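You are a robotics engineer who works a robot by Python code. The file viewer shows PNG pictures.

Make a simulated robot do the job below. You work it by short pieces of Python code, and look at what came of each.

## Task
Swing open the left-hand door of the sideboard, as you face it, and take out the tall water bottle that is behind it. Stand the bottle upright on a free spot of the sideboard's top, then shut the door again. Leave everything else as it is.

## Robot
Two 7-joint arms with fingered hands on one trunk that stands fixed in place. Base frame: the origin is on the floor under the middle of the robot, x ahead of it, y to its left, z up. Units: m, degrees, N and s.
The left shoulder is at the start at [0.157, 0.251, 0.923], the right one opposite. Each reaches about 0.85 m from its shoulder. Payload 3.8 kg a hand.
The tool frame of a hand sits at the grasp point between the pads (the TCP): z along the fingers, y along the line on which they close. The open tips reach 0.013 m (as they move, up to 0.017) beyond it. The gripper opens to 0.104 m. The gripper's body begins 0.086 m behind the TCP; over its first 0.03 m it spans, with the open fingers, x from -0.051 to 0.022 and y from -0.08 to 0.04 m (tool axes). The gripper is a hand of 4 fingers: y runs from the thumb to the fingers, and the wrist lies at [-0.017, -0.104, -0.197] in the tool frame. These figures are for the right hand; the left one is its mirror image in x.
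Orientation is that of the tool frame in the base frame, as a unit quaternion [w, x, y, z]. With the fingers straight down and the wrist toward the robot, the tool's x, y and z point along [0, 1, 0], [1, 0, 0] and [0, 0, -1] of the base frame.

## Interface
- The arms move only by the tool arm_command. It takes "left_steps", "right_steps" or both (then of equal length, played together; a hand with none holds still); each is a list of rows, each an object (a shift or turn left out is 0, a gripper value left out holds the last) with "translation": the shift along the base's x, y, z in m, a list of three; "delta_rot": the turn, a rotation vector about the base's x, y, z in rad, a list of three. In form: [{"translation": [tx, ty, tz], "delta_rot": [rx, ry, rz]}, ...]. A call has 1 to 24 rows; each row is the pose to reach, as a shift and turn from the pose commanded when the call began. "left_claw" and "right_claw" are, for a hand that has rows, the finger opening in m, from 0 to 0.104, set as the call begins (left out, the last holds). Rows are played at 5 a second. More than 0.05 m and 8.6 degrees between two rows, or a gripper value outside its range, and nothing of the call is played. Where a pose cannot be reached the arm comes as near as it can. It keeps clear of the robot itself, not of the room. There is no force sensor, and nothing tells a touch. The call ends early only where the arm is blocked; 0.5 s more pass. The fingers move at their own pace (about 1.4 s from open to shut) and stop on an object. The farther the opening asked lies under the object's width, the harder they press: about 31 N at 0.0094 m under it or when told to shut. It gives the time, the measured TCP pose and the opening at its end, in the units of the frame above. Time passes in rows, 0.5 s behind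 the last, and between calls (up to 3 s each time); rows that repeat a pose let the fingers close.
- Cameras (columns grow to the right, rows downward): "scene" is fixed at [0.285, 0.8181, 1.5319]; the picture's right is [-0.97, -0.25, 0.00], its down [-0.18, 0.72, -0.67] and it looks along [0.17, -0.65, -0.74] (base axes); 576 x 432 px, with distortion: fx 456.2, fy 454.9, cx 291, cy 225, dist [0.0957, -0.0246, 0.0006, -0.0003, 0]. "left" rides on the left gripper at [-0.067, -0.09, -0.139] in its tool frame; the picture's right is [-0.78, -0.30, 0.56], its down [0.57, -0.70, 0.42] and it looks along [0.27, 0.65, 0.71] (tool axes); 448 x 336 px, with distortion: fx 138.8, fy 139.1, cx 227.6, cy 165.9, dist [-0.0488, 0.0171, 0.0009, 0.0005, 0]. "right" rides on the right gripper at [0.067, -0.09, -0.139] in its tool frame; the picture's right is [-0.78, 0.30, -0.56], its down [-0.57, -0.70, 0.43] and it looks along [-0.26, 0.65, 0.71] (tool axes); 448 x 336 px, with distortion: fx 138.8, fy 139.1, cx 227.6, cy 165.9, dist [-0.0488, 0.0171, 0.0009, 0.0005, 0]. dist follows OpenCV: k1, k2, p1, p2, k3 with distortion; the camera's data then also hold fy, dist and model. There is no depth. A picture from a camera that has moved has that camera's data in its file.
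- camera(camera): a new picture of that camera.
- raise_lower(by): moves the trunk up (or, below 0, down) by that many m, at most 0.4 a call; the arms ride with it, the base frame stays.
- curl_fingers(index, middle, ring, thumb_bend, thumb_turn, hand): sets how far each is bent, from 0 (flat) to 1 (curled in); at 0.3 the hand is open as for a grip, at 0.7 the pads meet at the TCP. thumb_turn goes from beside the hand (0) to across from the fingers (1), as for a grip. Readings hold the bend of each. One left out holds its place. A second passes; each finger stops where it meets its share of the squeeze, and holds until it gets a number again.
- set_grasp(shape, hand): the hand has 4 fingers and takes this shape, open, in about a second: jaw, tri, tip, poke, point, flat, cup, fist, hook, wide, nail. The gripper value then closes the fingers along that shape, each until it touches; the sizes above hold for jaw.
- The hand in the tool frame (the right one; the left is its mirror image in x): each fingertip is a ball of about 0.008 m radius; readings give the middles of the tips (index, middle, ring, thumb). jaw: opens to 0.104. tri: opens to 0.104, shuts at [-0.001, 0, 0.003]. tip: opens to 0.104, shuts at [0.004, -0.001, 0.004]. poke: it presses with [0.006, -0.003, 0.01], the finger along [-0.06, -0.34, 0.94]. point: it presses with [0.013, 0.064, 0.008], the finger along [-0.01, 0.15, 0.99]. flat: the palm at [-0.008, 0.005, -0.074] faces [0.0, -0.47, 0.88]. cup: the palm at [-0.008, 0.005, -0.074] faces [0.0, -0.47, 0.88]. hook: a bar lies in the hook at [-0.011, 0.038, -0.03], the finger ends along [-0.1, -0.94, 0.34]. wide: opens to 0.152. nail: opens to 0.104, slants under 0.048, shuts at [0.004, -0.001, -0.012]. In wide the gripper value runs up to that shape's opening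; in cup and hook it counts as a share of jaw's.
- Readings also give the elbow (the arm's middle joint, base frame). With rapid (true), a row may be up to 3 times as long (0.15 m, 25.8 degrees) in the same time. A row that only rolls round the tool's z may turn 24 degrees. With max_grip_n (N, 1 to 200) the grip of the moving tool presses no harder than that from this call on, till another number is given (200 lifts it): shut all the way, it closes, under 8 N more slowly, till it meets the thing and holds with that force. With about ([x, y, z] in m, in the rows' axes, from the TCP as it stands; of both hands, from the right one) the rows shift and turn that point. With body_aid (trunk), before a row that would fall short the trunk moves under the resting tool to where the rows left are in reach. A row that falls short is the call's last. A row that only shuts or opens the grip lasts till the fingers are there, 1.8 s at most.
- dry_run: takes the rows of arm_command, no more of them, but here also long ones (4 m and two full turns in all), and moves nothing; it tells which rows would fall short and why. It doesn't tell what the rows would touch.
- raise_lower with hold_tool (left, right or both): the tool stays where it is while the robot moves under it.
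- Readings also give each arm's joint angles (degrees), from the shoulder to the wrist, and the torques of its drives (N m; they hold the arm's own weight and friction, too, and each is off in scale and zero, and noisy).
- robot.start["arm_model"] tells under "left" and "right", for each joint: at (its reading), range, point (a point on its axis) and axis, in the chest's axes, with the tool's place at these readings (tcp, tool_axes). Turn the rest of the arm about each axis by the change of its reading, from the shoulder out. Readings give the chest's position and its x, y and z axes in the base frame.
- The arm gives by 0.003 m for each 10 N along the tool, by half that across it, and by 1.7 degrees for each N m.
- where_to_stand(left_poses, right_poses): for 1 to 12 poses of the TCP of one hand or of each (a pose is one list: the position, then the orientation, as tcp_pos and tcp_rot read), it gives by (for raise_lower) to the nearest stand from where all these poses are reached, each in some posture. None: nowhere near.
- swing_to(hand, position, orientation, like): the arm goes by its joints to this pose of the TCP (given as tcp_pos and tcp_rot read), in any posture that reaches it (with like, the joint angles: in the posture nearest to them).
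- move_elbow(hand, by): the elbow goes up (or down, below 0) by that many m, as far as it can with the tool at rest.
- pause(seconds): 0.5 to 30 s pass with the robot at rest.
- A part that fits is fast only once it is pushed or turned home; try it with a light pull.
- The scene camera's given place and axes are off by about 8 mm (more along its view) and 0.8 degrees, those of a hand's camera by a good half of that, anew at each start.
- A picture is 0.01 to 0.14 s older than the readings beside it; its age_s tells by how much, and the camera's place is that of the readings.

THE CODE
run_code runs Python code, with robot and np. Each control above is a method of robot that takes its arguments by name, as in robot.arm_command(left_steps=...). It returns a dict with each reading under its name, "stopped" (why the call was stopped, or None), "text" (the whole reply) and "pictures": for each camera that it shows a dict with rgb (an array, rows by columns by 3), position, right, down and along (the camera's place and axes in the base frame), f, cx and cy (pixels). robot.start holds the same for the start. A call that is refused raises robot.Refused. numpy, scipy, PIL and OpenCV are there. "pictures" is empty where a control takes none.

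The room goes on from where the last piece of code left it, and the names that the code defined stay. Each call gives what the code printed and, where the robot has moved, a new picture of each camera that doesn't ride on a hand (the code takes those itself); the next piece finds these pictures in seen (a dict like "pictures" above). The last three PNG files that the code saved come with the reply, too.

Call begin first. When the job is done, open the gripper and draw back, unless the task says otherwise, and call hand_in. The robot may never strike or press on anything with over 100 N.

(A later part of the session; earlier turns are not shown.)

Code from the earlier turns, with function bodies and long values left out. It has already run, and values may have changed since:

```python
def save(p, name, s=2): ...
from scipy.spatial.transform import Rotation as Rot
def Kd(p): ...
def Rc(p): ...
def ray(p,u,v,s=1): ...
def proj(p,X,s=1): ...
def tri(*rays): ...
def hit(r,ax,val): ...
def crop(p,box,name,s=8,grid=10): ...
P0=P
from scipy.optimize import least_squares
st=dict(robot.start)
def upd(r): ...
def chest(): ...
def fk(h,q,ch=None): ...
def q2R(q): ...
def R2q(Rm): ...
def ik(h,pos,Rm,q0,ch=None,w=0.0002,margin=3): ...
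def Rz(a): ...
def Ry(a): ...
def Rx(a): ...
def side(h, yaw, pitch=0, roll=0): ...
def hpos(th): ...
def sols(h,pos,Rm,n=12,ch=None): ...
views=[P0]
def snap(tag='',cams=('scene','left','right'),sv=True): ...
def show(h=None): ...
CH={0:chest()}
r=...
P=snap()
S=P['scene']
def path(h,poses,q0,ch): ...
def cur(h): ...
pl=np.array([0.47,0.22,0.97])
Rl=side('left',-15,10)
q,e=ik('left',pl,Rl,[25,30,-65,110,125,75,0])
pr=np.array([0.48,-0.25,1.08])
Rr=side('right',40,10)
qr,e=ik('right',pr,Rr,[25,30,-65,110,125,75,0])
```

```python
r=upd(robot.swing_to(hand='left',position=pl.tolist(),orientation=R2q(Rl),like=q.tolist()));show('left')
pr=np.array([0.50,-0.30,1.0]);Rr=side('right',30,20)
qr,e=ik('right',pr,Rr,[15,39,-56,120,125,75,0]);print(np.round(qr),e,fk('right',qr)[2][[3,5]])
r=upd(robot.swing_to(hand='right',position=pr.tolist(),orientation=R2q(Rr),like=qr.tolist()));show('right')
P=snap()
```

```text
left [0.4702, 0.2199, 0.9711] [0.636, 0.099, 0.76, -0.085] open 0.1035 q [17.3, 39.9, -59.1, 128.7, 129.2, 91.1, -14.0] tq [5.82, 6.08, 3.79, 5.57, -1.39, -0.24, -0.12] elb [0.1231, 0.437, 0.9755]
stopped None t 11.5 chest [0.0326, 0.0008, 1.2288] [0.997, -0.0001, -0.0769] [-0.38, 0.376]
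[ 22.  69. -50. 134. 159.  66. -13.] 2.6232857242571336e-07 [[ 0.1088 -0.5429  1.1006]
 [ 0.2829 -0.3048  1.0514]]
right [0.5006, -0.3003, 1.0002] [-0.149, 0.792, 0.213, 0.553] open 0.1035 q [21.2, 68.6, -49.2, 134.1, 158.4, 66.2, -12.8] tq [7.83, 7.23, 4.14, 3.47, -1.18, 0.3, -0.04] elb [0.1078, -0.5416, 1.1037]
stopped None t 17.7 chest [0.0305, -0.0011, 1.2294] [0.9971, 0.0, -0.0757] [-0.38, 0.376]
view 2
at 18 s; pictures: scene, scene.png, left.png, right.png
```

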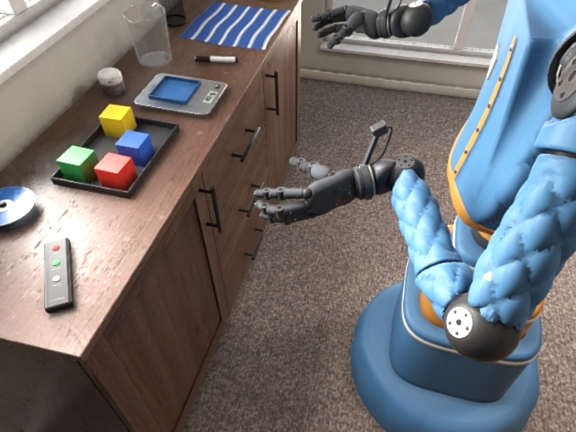

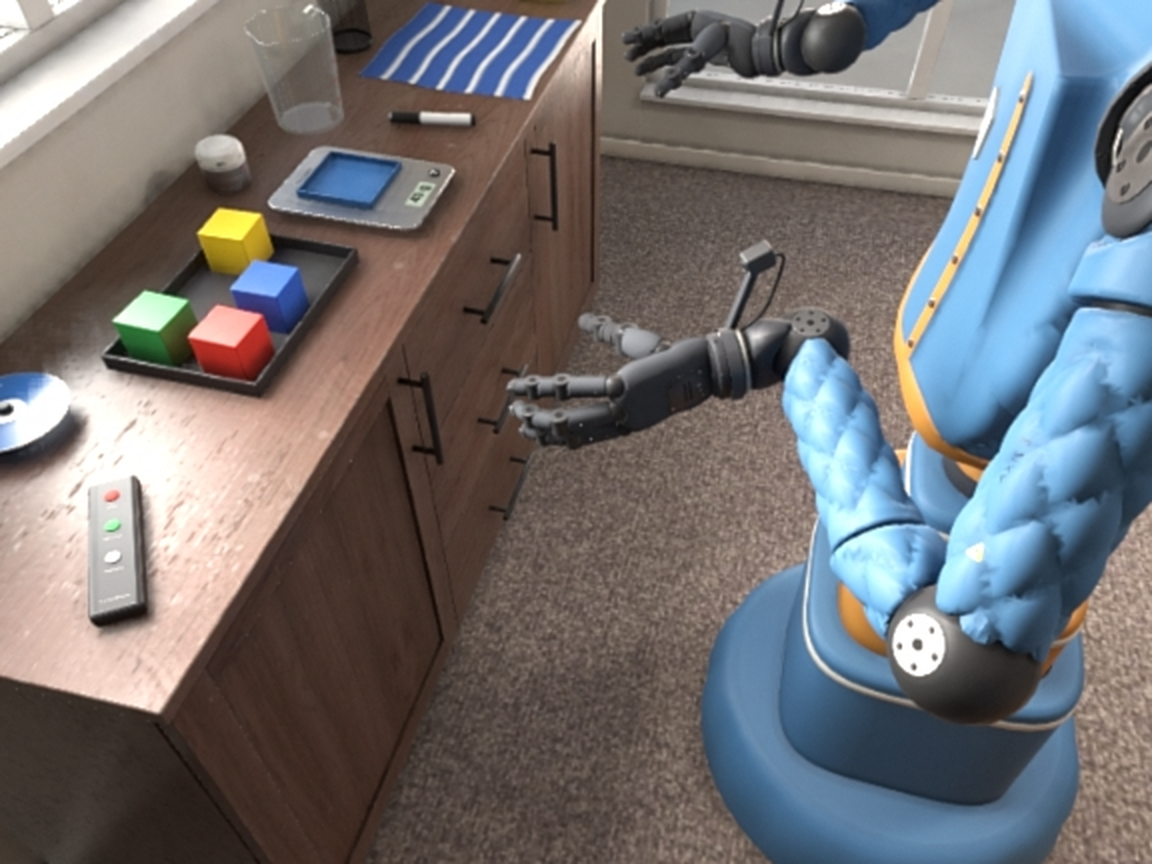

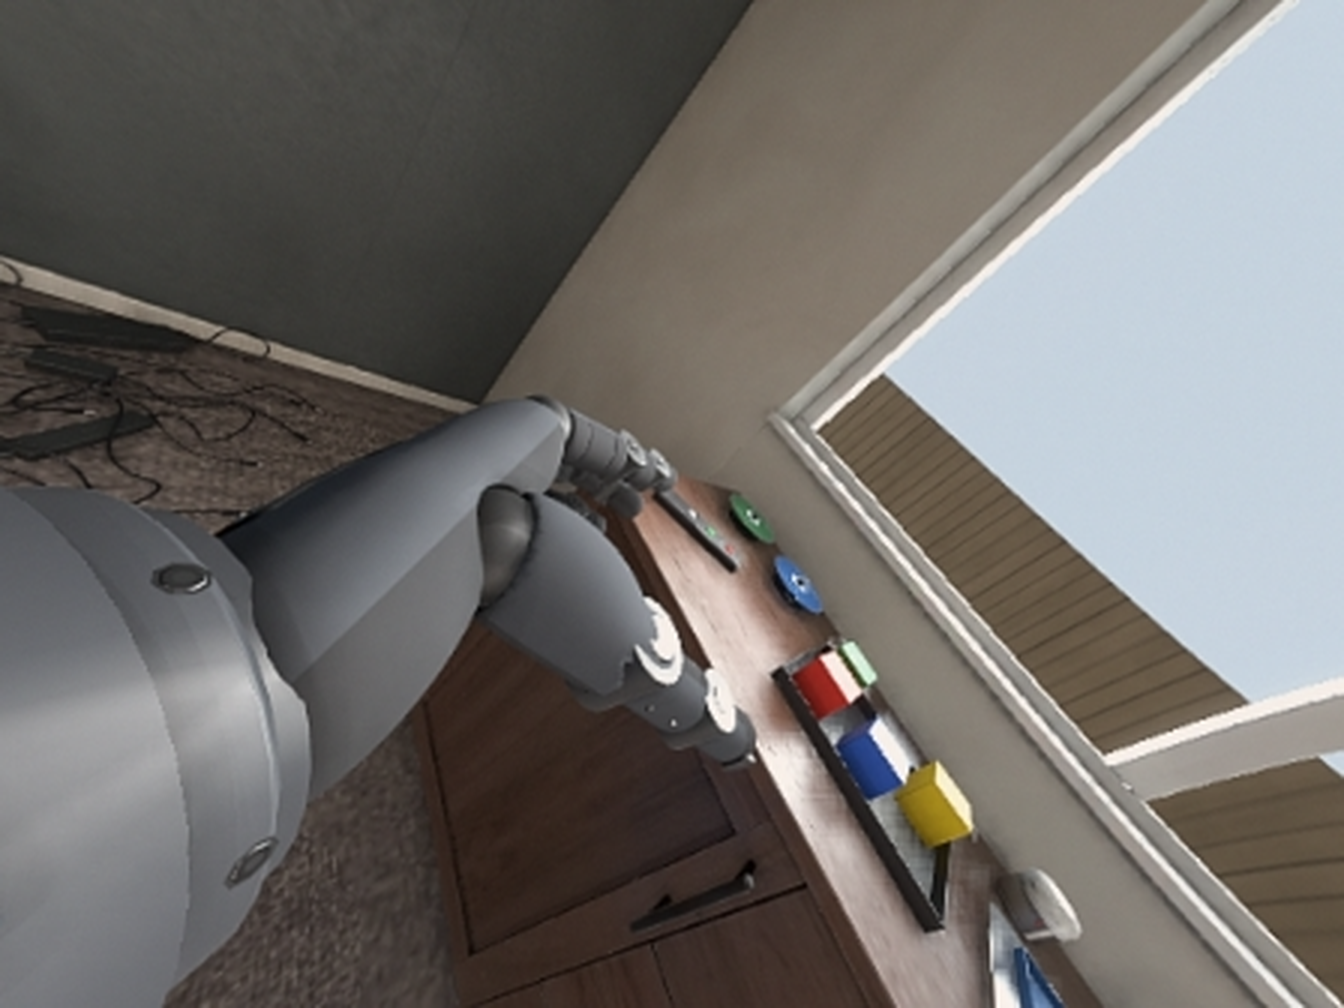

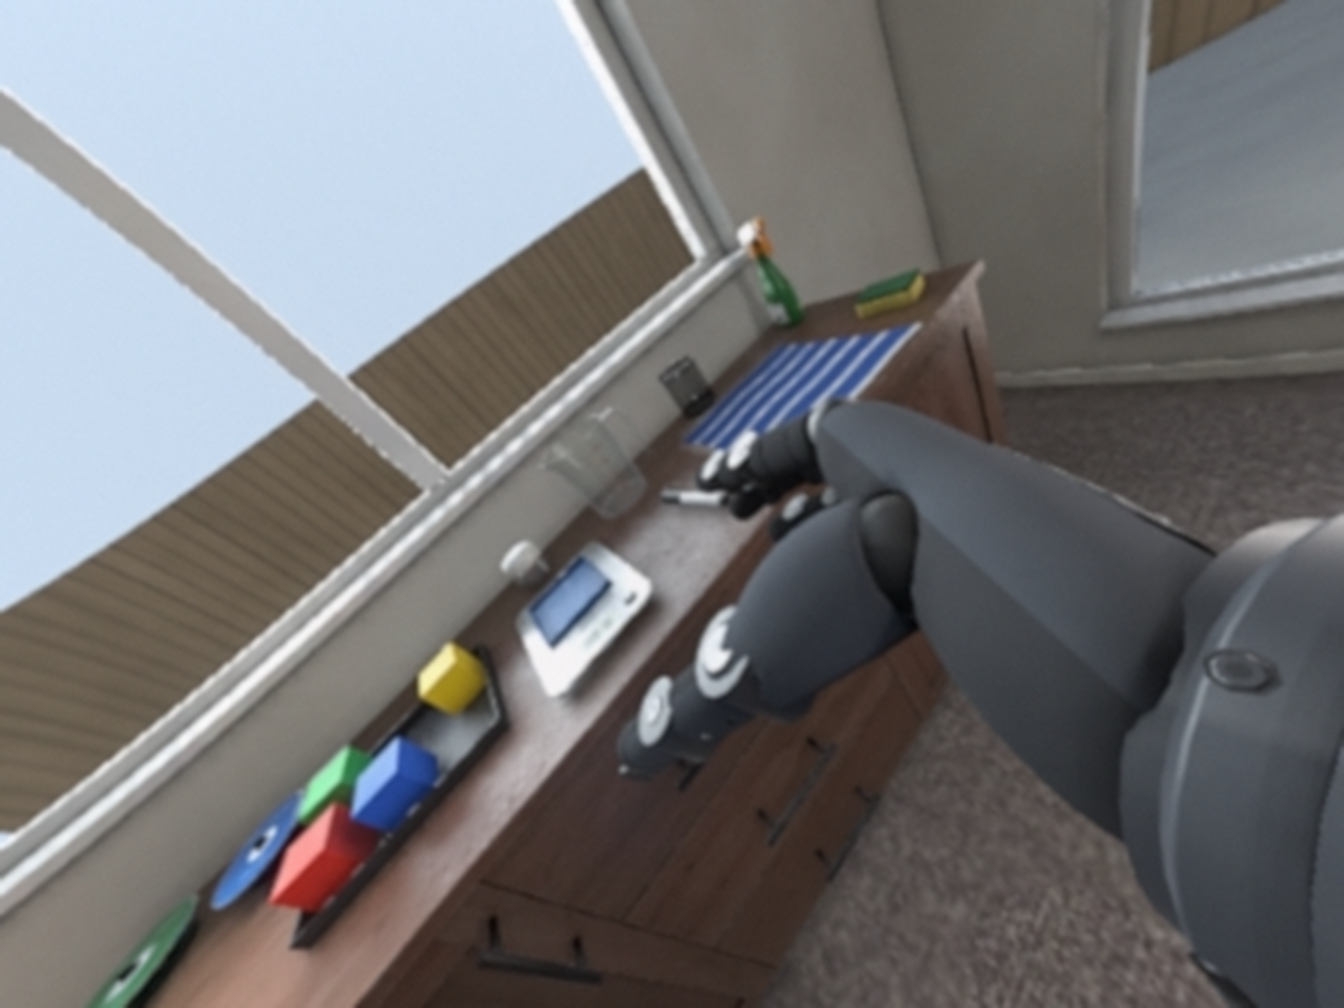

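```python
cmd={h:cur(h) for h in('left','right')}
def sync(h=None):
    for hh in ([h] if h else ['left','right']): cmd[hh]=cur(hh)
def interp(p0,R0,p1,R1,step=0.03,ang=6):
    rv=Rot.from_matrix(R1@R0.T).as_rotvec()
    n=max(1,int(np.ceil(max(np.linalg.norm(p1-p0)/step,np.degrees(np.linalg.norm(rv))/ang)-1e-6)))
    return [(p0+(p1-p0)*i/n,Rot.from_rotvec(rv*i/n).as_matrix()@R0) for i in range(1,n+1)]
def rows(h,poses):
    p0,R0=cmd[h]
    return [{'translation':(p-p0).tolist(),'delta_rot':Rot.from_matrix(Rm@R0.T).as_rotvec().tolist()} for p,Rm in poses]
def play(h,poses,claw=None,**kw):
    for i in range(0,len(poses),24):
        ch=poses[i:i+24]; a={h+'_steps':rows(h,ch)}
        if claw is not None: a[h+'_claw']=claw
        r=upd(robot.arm_command(**a,**kw))
        err=np.linalg.norm(cur(h)[0]-ch[-1][0]); ae=np.degrees(Rot.from_matrix(cur(h)[1]@ch[-1][1].T).magnitude())
        if r['stopped'] or 'short' in r['text']:
            print('!!',r['stopped'],[l for l in r['text'].split('\n') if not l.startswith(('left_','right_','chest','trunk','t:'))],err); sync(h); return False
        cmd[h]=ch[-1]
    print(h,'err',np.round(cur(h)[0]-ch[-1][0],4),round(ae,2)); return True
def go(h,pos=None,Rm=None,step=0.03,ang=6,claw=None,**kw):
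    p0,R0=cmd[h]; pos=p0 if pos is None else np.array(pos,float); Rm=R0 if Rm is None else Rm
    return play(h,interp(p0,R0,pos,Rm,step,ang),claw,**kw)
def dry(h,poses):
    r=robot.dry_run(**{h+'_steps':rows(h,poses)}); print(r['text'][:900])
go('left',[0.53,0.13,0.92]);go('right',[0.55,-0.28,0.97],side('right',45,15))
r=upd(robot.raise_lower(by=-0.22));sync();show()
P=snap()
```

```text
left err [-0.0005  0.0038 -0.0023] 0.16
right err [ 0.0003 -0.0012  0.0015] 0.38
left [0.5305, 0.1333, 0.6973] [0.635, 0.101, 0.761, -0.084] open 0.1035 q [3.9, 6.4, -38.4, 115.4, 103.1, 63.7, -24.2] tq [3.52, -2.48, -0.29, 6.97, -1.34, -0.43, -0.13] elb [0.0772, 0.2673, 0.6865]
right [0.5491, -0.2789, 0.7509] [-0.234, 0.733, 0.302, 0.563] open 0.1035 q [15.8, 71.3, -39.5, 129.4, 140.7, 43.7, 0.5] tq [6.34, 8.4, 3.13, 3.2, -1.07, 0.35, -0.02] elb [0.1417, -0.5491, 0.8839]
stopped None t 23.9 chest [0.1049, -0.0004, 1.0097] [0.9625, 0.0003, -0.2713] [-0.16, 0.596]
view 3
at 24 s; pictures: scene, scene.png, left.png, right.png
```

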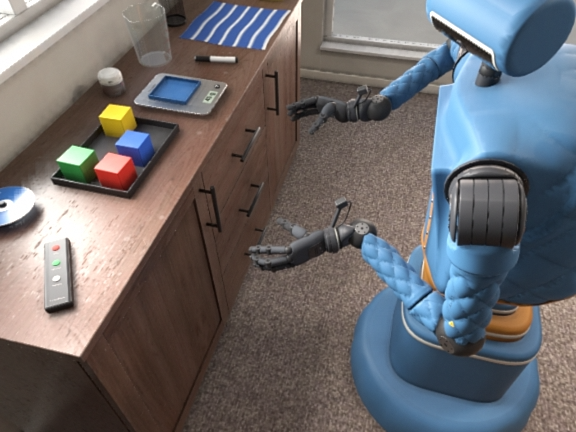

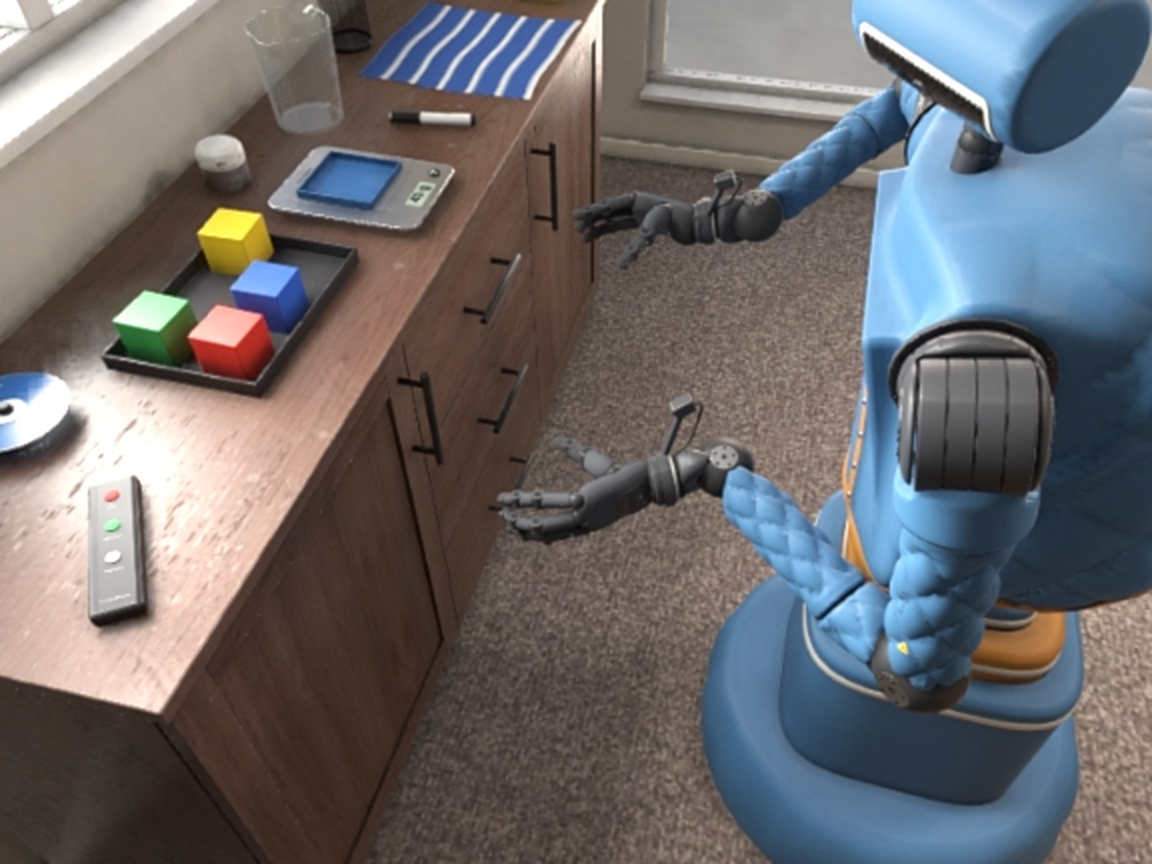

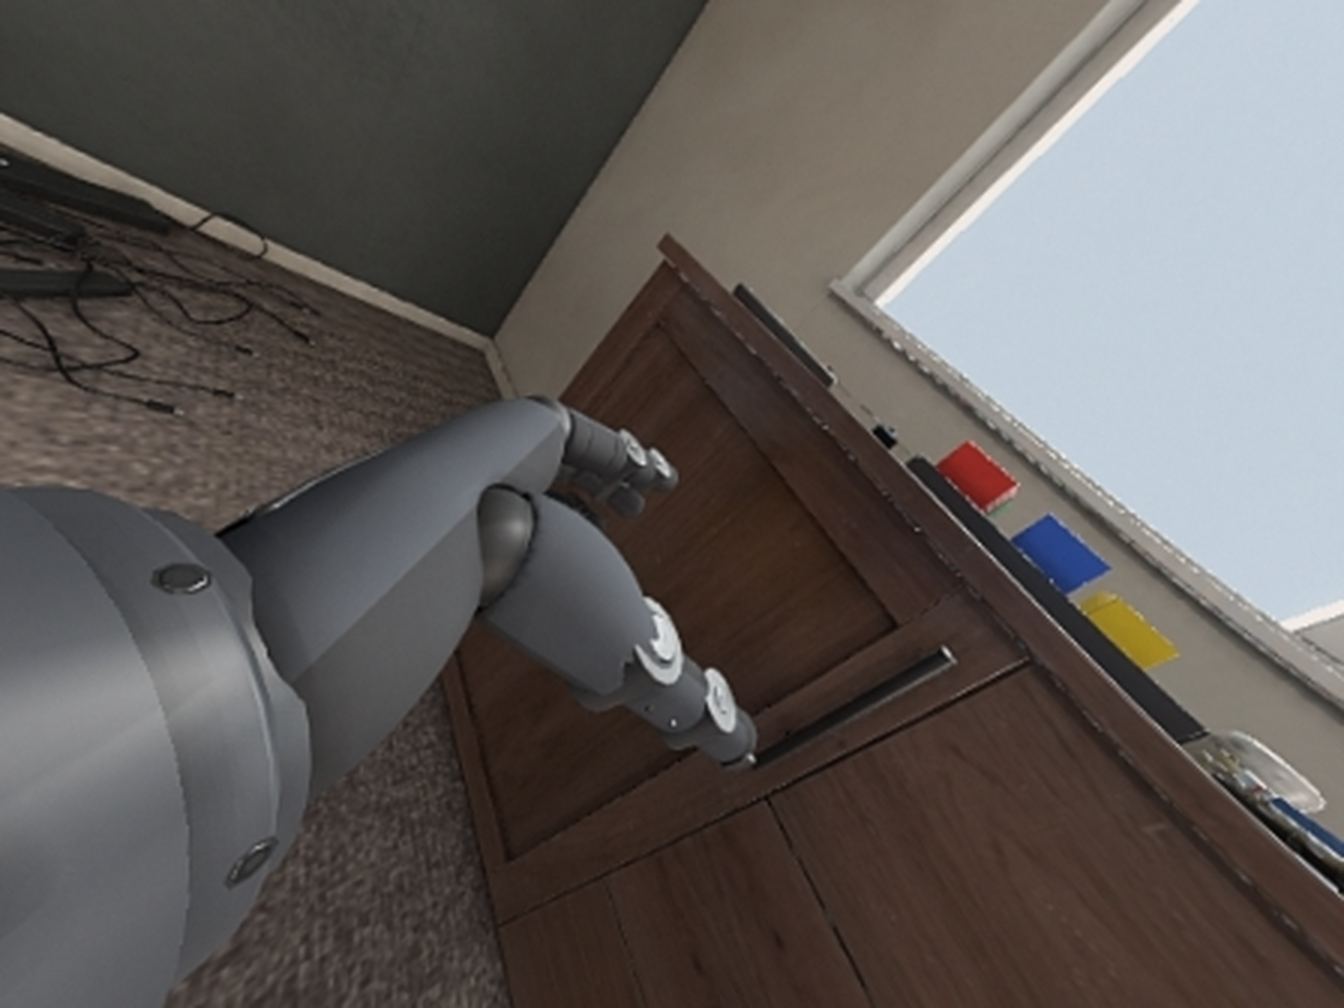

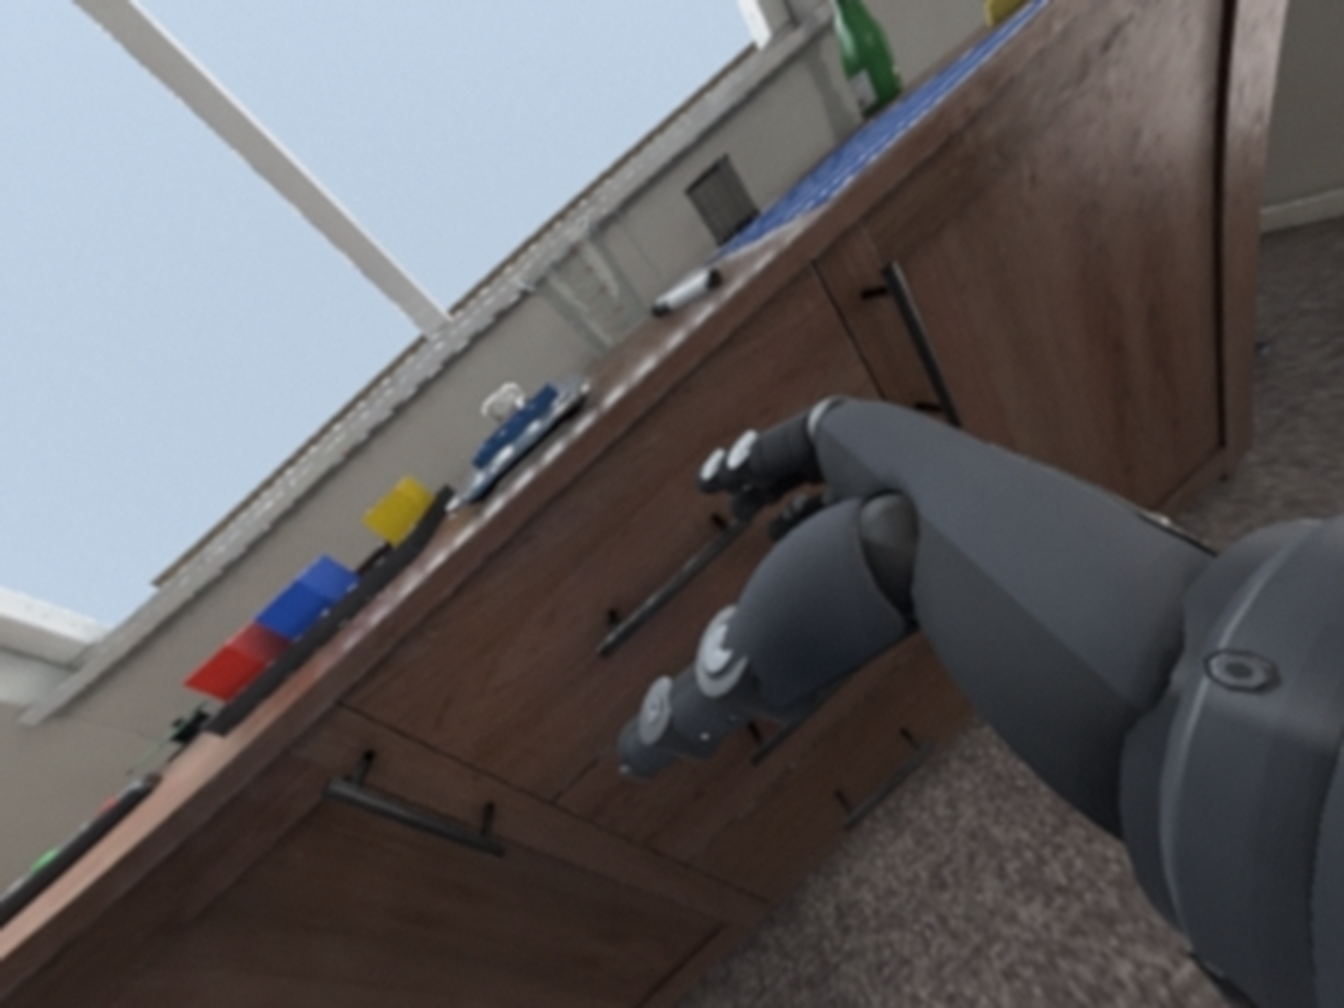

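```python
OB={
'corner':[('S',0,163,715,2),('L',0,672,545,3),('R',0,20,190,3),('L',1,759,598,3),('R',1,176,418,3),('L',3,667,234,3)],
'red':[('S',0,111,496,2),('L',0,725,398,3),('R',0,415,278,3),('L',1,795,485,3),('R',1,399,425,3),('L',2,729,550,3)],
'white':[('S',0,113,556,2),('L',0,702,439,3),('R',0,325,249,3),('L',1,777,516,3),('R',1,337,416,3),('L',2,694,514,3)],
'htop':[('S',0,211.7,186.8,1),('L',0,337.7,117.5,1),('R',0,181.5,194.3,1),('L',2,749,881,3),('L',3,949,655,3),('R',2,480,958,3),('R',3,331,789,3)],
'hbot':[('S',0,219.3,230.7,1),('L',0,337.2,142.5,1),('L',2,633,925,3),('R',2,600,977,3),('R',3,502,850,3)],
'post1':[('S',0,201,190,1),('L',0,330.5,116.5,1),('R',0,184.7,188.3,1),('L',2,750,863,3),('R',2,493,918,3),('R',3,369,755,3)],
'post2':[('S',0,206,223.5,1),('L',0,330.8,135.5,1),('L',2,667,898,3),('R',2,577,939,3),('R',3,490,805,3)],
'panbr':[('S',0,220.3,319,1),('L',0,327.3,175.7,1),('L',2,471,953,3),('L',3,507,860,3),('R',3,722,922,3),('R',0,153.5,212.3,1)],
'gaptop':[('L',2,806,885,3),('L',3,1030,660,3),('R',2,482,882,3),('R',3,337,702,3),('S',0,402,345,2),('L',0,337.5,104,1)],
'gap1':[('L',2,652,944,3),('L',3,767,797,3),('R',3,553,802,3)],
'blue':[('S',0,4,409,2),('L',0,722,320,3),('R',0,547,268,3),('L',1,786,415,3),('R',1,495,397,3),('L',2,800,583,3),('R',2,262,848,3)],
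'green':[('L',0,658,374,3),('R',0,453,190,3),('L',1,733,455,3),('R',1,425,346,3),('L',2,754,518,3),('R',2,135,968,3)],
'd2':[('S',0,247.5,215.5,1),('L',0,375.8,133.3,1),('R',0,196.5,231,1),('R',2,770,843,3),('R',3,755,762,3)],
'rh':[('S',0,552,145,2),('R',3,890,264,3),('R',0,873,784,3),('R',1,746,774,3)],
'back':[('L',0,615,387,3),('R',0,434,141,3),('L',1,689,457,3),('R',1,414,296,3)],
'trayc':[('S',0,260,395,2),('L',0,848,343,3),('R',0,521,413,3),('L',1,889,450,3),('R',1,472,515,3)],
'tray2':[('S',0,358,249,2),('L',0,1027,197,3),('L',1,1019,358,3),('R',1,601,596,3),('R',0,698,535,3)],
'scaleknob':[('S',0,434,173,2),('L',0,1265,38,3),('L',1,1159,286,3),('R',2,630,598,3)],
}
NM={'S':'scene','L':'left','R':'right'}
def tipw(v,h,i):
    s=views[v].get('st',robot.start); return np.array(s[h+'_tcp_pos'])+q2R(s[h+'_tcp_rot'])@np.array(s[h+'_fingertips'][i])
KN=[(tipw(2,'left',0),('S',0,517,386,2)),(tipw(2,'left',3),('S',0,588,321,2)),(tipw(3,'left',0),('S',0,505,499,2)),(tipw(3,'left',3),('S',0,558,446,2)),
(tipw(2,'right',0),('S',0,630,38,2)),(tipw(2,'right',3),('S',0,664,89,2)),(tipw(3,'right',0),('S',0,581,214,2)),(tipw(3,'right',3),('S',0,626,262,2)),(tipw(0,'left',3),('S',0,571,402,2))]
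CAL={c:np.zeros(6) for c in 'SLR'}
def corr(p,x):
    R0=Rc(p);R1=R0@Rot.from_rotvec(x[3:]).as_matrix();q=dict(p)
    q['position']=np.array(p['position'])+R0@x[:3];q['right'],q['down'],q['along']=R1.T;return q
def cam(c,v=-1): return corr(views[v][NM[c]],CAL[c])
def BA():
    names=list(OB);X0=[tri(*[ray(cam(c,v),u,w,s) for c,v,u,w,s in OB[n]])[0] for n in names]
    def f(z):
        cal=dict(zip('SLR',z[:18].reshape(3,6)));X=z[18:].reshape(-1,3);r=[];C={}
        def g(c,v):
            if (c,v) not in C: C[c,v]=corr(views[v][NM[c]],cal[c])
            return C[c,v]
        for n,x in zip(names,X):
            for c,v,u,w,s in OB[n]: r+=list((proj(g(c,v),x,s)[0]-[u,w])/s/0.6)
        for x,(c,v,u,w,s) in KN: r+=list((proj(g(c,v),x,s)[0]-[u,w])/s/1.0)
        for c,sp,sa in[('S',.008,.8),('L',.004,.45),('R',.004,.45)]: r+=list(cal[c][:3]/sp)+list(np.degrees(cal[c][3:])/sa)
        return np.array(r)
    s=least_squares(f,np.r_[np.concatenate([CAL[c] for c in 'SLR']),np.ravel(X0)],loss='soft_l1',f_scale=1.5)
    for c,x in zip('SLR',s.x[:18].reshape(3,6)): CAL[c]=x;print(c,x[:3],np.degrees(x[3:]))
    PT=dict(zip(names,s.x[18:].reshape(-1,3)));i=0
    for n in names:
        k=2*len(OB[n]);print(n,PT[n],np.round(np.hypot(s.fun[i:i+k:2],s.fun[i+1:i+k:2])*.6,1));i+=k
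    print(np.round(s.fun[i:i+2*len(KN)],1))
    return PT
PT=BA()
```

```text
S [-0.0032 -0.0025  0.0078] [ 0.1995 -0.3187 -0.3128]
L [0.0019 0.0016 0.0025] [0.3906 0.5719 0.1361]
R [-0.004  -0.0001  0.007 ] [ 0.1176 -0.4112 -0.2755]
corner [0.7276 0.5484 0.7951] [1.1 0.2 1.2 0.4 1.1 0.6]
red [0.891 0.363 0.816] [0.2 0.5 0.2 0.6 0.7 0.1]
white [0.8449 0.4274 0.8183] [0.  0.3 0.2 0.4 0.2 0.3]
htop [0.701  0.0434 0.7396] [0.5 0.6 0.3 0.2 0.6 0.8 1.7]
hbot [0.7009 0.0436 0.5735] [0.3 0.1 0.6 0.7 0.5]
post1 [0.7359 0.0435 0.721 ] [1.2 0.6 0.3 0.8 1.  0.2]
post2 [0.7376 0.0436 0.5932] [0.3 0.1 0.3 0.3 0.2]
panbr [0.7374 0.0736 0.1379] [0.5 0.1 0.2 0.5 1.7 0.6]
gaptop [0.7368 0.0146 0.7696] [0.6 1.2 1.5 1.2 3.7 1.3]
gap1 [0.7375 0.0119 0.5425] [0.2 0.3 0.4]
blue [1.055  0.2916 0.8257] [1.  0.6 0.6 0.5 0.6 0.3 1.9]
green [1.0548 0.4395 0.8241] [0.4 0.3 0.2 0.2 0.2 0.1]
d2 [ 0.6998 -0.1661  0.4237] [0.1 0.4 0.7 0.2 0.2]
rh [ 0.701  -0.5401  0.7386] [0.3 0.2 0.7 0.7]
back [1.1608 0.5438 0.7983] [0.3 0.3 0.6 0.1]
trayc [0.8354 0.1807 0.8   ] [0.4 0.2 0.1 0.6 0.4]
tray2 [ 0.8276 -0.0781  0.8224] [0.1 0.  0.7 0.3 0.5]
scaleknob [ 0.8005 -0.2827  0.8188] [0.3 0.2 0.5 0.3]
[ 0.1  0.4  1.1  0.3 -1.2  0.7  0.6 -1.3 -0.2 -0.3 -1.   0.2 -0.8  0.8
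 -1.4  0.6  1.4 -0.1]
at 24 s; pictures: none, as the robot has not moved
```

```python
print('door TL',hit(ray(cam('L',3),666,263,3),0,0.737),'S',hit(ray(cam('S',1),173,724,2),0,0.737))
H=np.array([0.742,0.533,0]);hb=np.array([0.701,0.0435,0.67])
def yawof(th): return -10-60*th/90
def gpose(th,deep=0.004):
    Rm=side('left',yawof(th),3); return hpos(th)+Rm[:,2]*deep,Rm
p,Rm=gpose(0)
go('left',p-Rm[:,2]*0.06,Rm,claw=0.045)
show('left')
dry('left',[gpose(t) for t in range(0,91,5)])
P=snap()
for c in 'SLR': print(c,proj(cam(c),[PT['htop'],PT['hbot']],2 if c=='S' else 3))
```

```text
door TL [0.737  0.5266 0.7703] S [0.737  0.5393 0.7537]
left err [-0.0004 -0.0027  0.0002] 0.59
left [0.6455, 0.0505, 0.6731] [0.689, 0.063, 0.72, -0.057] open 0.0432 q [33.6, -3.8, -51.5, 74.0, 103.1, 77.5, -0.1] tq [8.17, -7.09, 1.2, 6.68, -1.37, -0.03, -0.19] elb [0.2377, 0.2058, 0.7065]
stopped None t 25.4 chest [0.1036, -0.0011, 1.0081] [0.9622, 0.0005, -0.2723] [-0.16, 0.596]
every row is in reach
left fingertips at the last pose, as now bent (base frame): [[0.281, 0.574, 0.679], [0.282, 0.577, 0.659], [0.281, 0.581, 0.638], [0.227, 0.556, 0.67]]
view 4
S [[423.8947 375.0514]
 [439.3633 462.4164]]
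L [[849.7289 531.8846]
 [603.7986 693.9613]]
R [[325.6213 785.9395]
 [501.6047 850.6745]]
at 25 s; pictures: scene, scene.png, left.png, right.png
```

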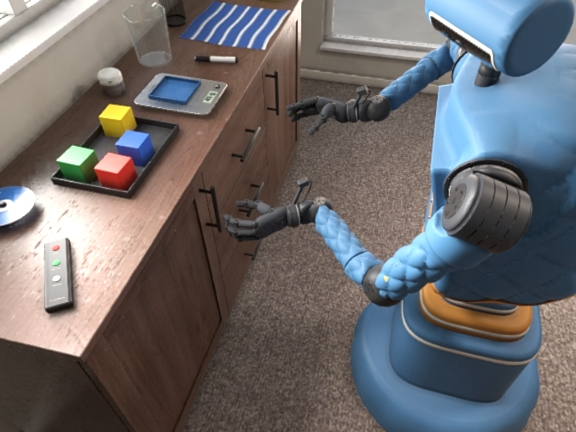

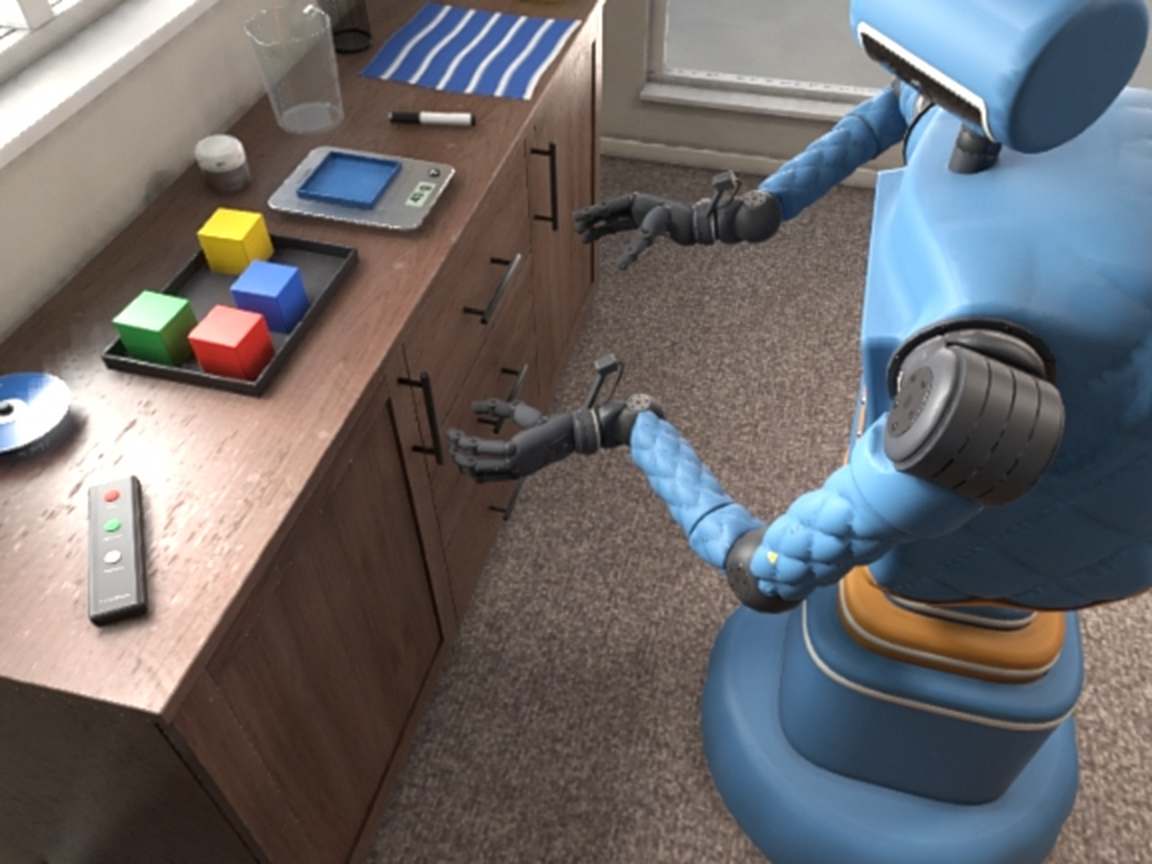

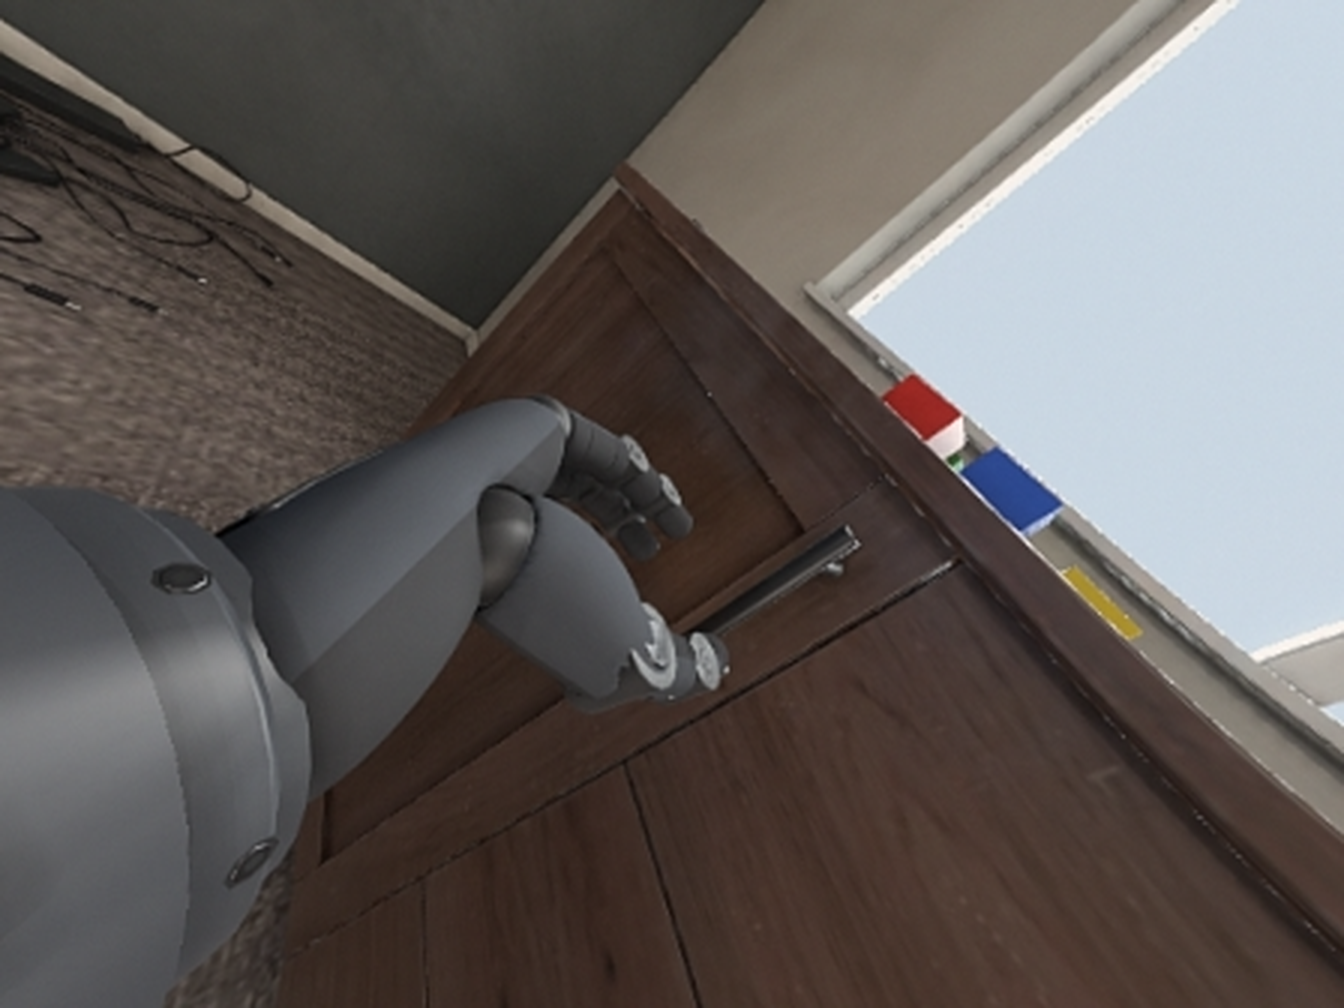

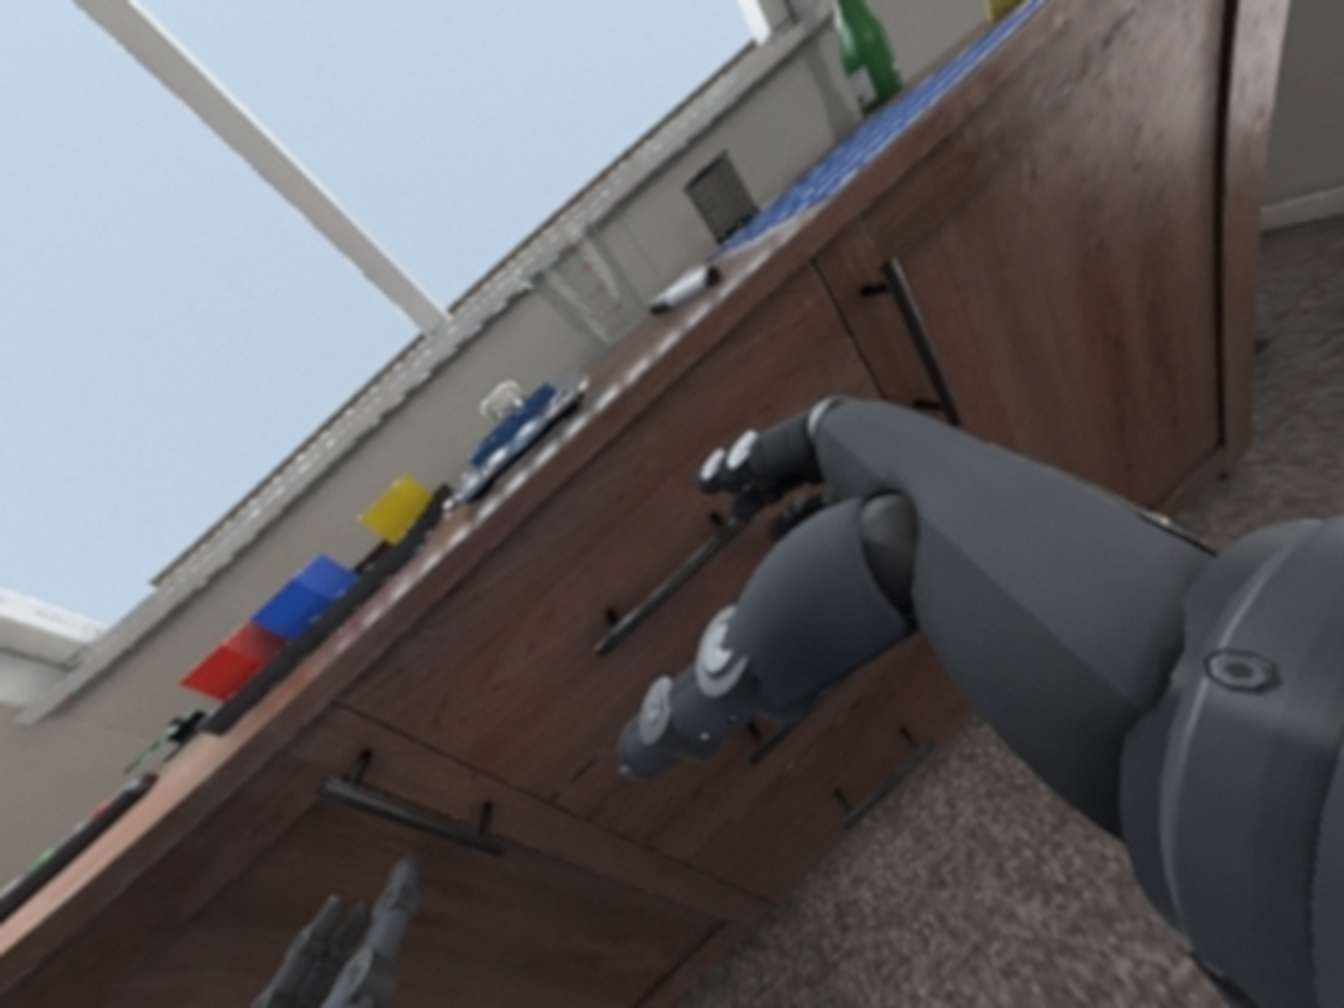

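```python
p,Rm=gpose(0)
go('left',p,Rm,step=0.012)
show('left');print(st['left_fingertips'])
P=snap(sv=False)
crop(P['scene'],(180,160,300,260),'a.png',8)
crop(P['left'],(150,110,310,260),'b.png',6)
crop(P['right'],(80,230,200,336),'c.png',8)
```

```text
left err [-0.0017 -0.0009  0.0007] 0.46
left [0.7032, 0.0419, 0.6705] [0.688, 0.063, 0.72, -0.058] open 0.0451 q [46.5, -6.2, -57.5, 57.4, 112.7, 77.9, 7.6] tq [11.19, -7.87, 1.76, 6.37, -1.39, 0.16, -0.2] elb [0.2962, 0.1879, 0.7416]
stopped None t 26.8 chest [0.1038, -0.0011, 1.0083] [0.9622, 0.0004, -0.2723] [-0.16, 0.596]
[[-0.01, 0.0301, 0.0034], [0.0113, 0.0299, 0.004], [0.0322, 0.0309, 0.0001], [-0.0001, -0.0306, 0.0036]]
view 5
at 27 s; pictures: scene, a.png, b.png, c.png
```

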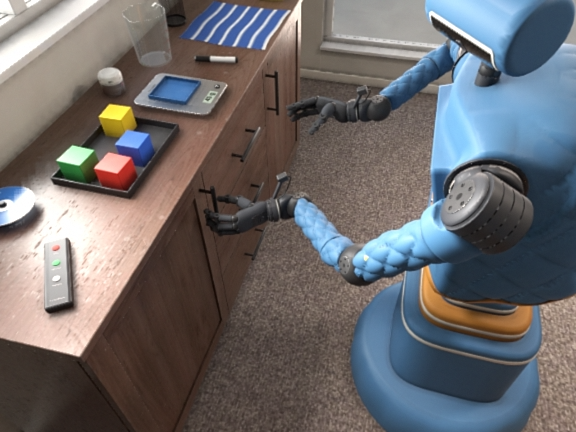

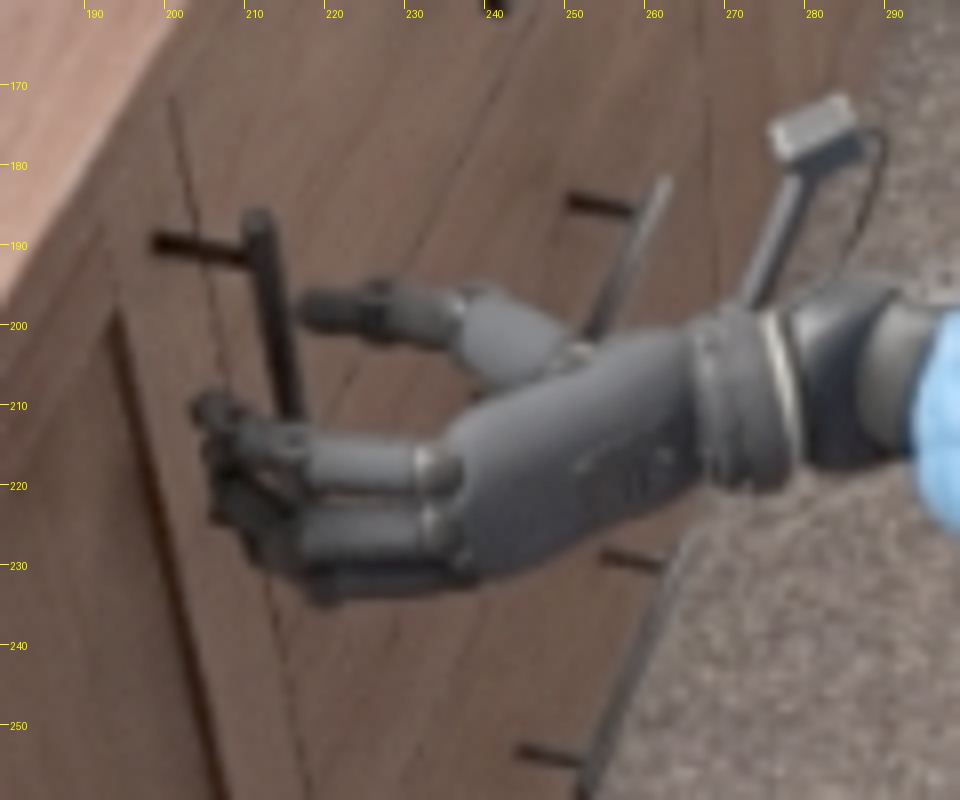

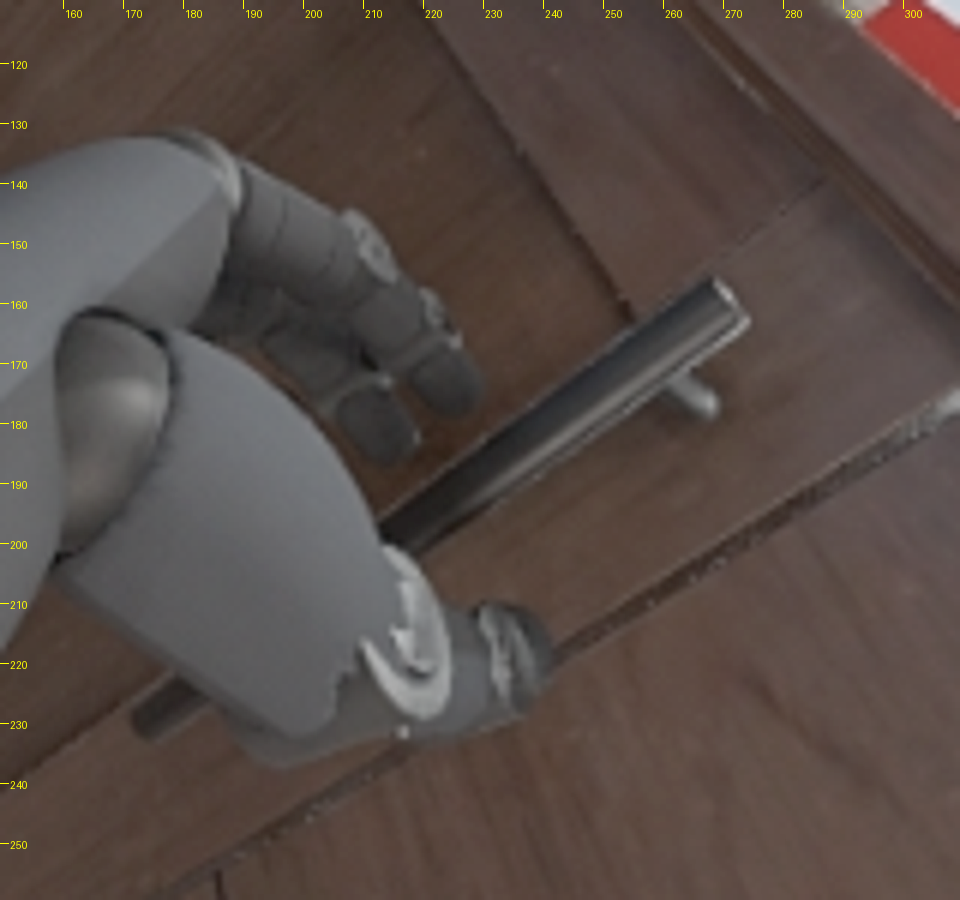

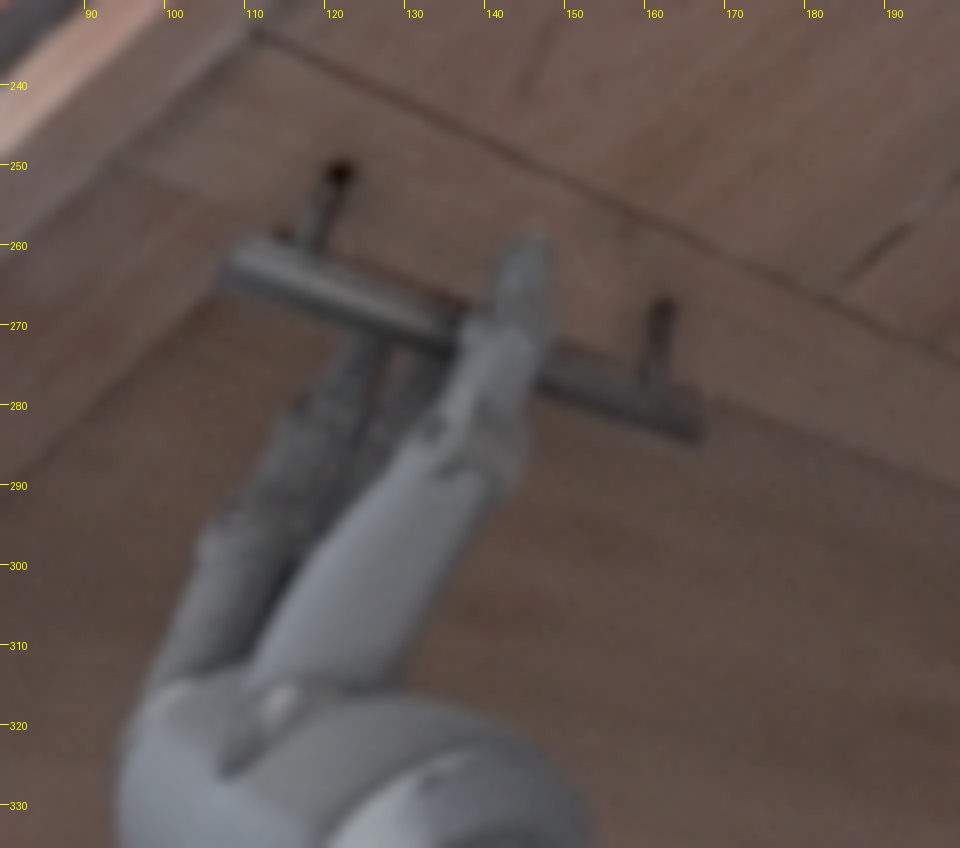

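```python
DEEP=0.008
p,Rm=gpose(0,DEEP)
go('left',p,Rm,step=0.012)
play('left',[(p,Rm)]*3,claw=0.0)
show('left');print(st['left_fingertips'],st['left_bend'])
P=snap(sv=False)
crop(P['scene'],(180,160,300,260),'a.png',8)
crop(P['left'],(150,110,310,260),'b.png',6)
```

```text
left err [-0.0013 -0.0013  0.    ] 0.53
left err [ 0.0001 -0.0011  0.0007] 0.41
left [0.709, 0.041, 0.6703] [0.688, 0.061, 0.721, -0.06] open 0.0 q [48.4, -6.3, -59.6, 55.6, 115.1, 78.5, 8.8] tq [10.9, -7.77, 1.74, 5.45, -1.54, 0.67, -0.17] elb [0.3034, 0.191, 0.7451]
stopped None t 30.1 chest [0.1041, -0.0012, 1.0081] [0.9621, 0.0003, -0.2727] [-0.16, 0.596]
[[-0.0077, 0.0034, 0.0026], [0.0104, 0.0002, 0.0022], [0.0293, 0.0066, 0.0004], [0.0006, -0.0055, 0.0007]] [0.71, 0.72, 0.71, 0.69, 1.0]
view 6
at 30 s; pictures: scene, a.png, b.png
```

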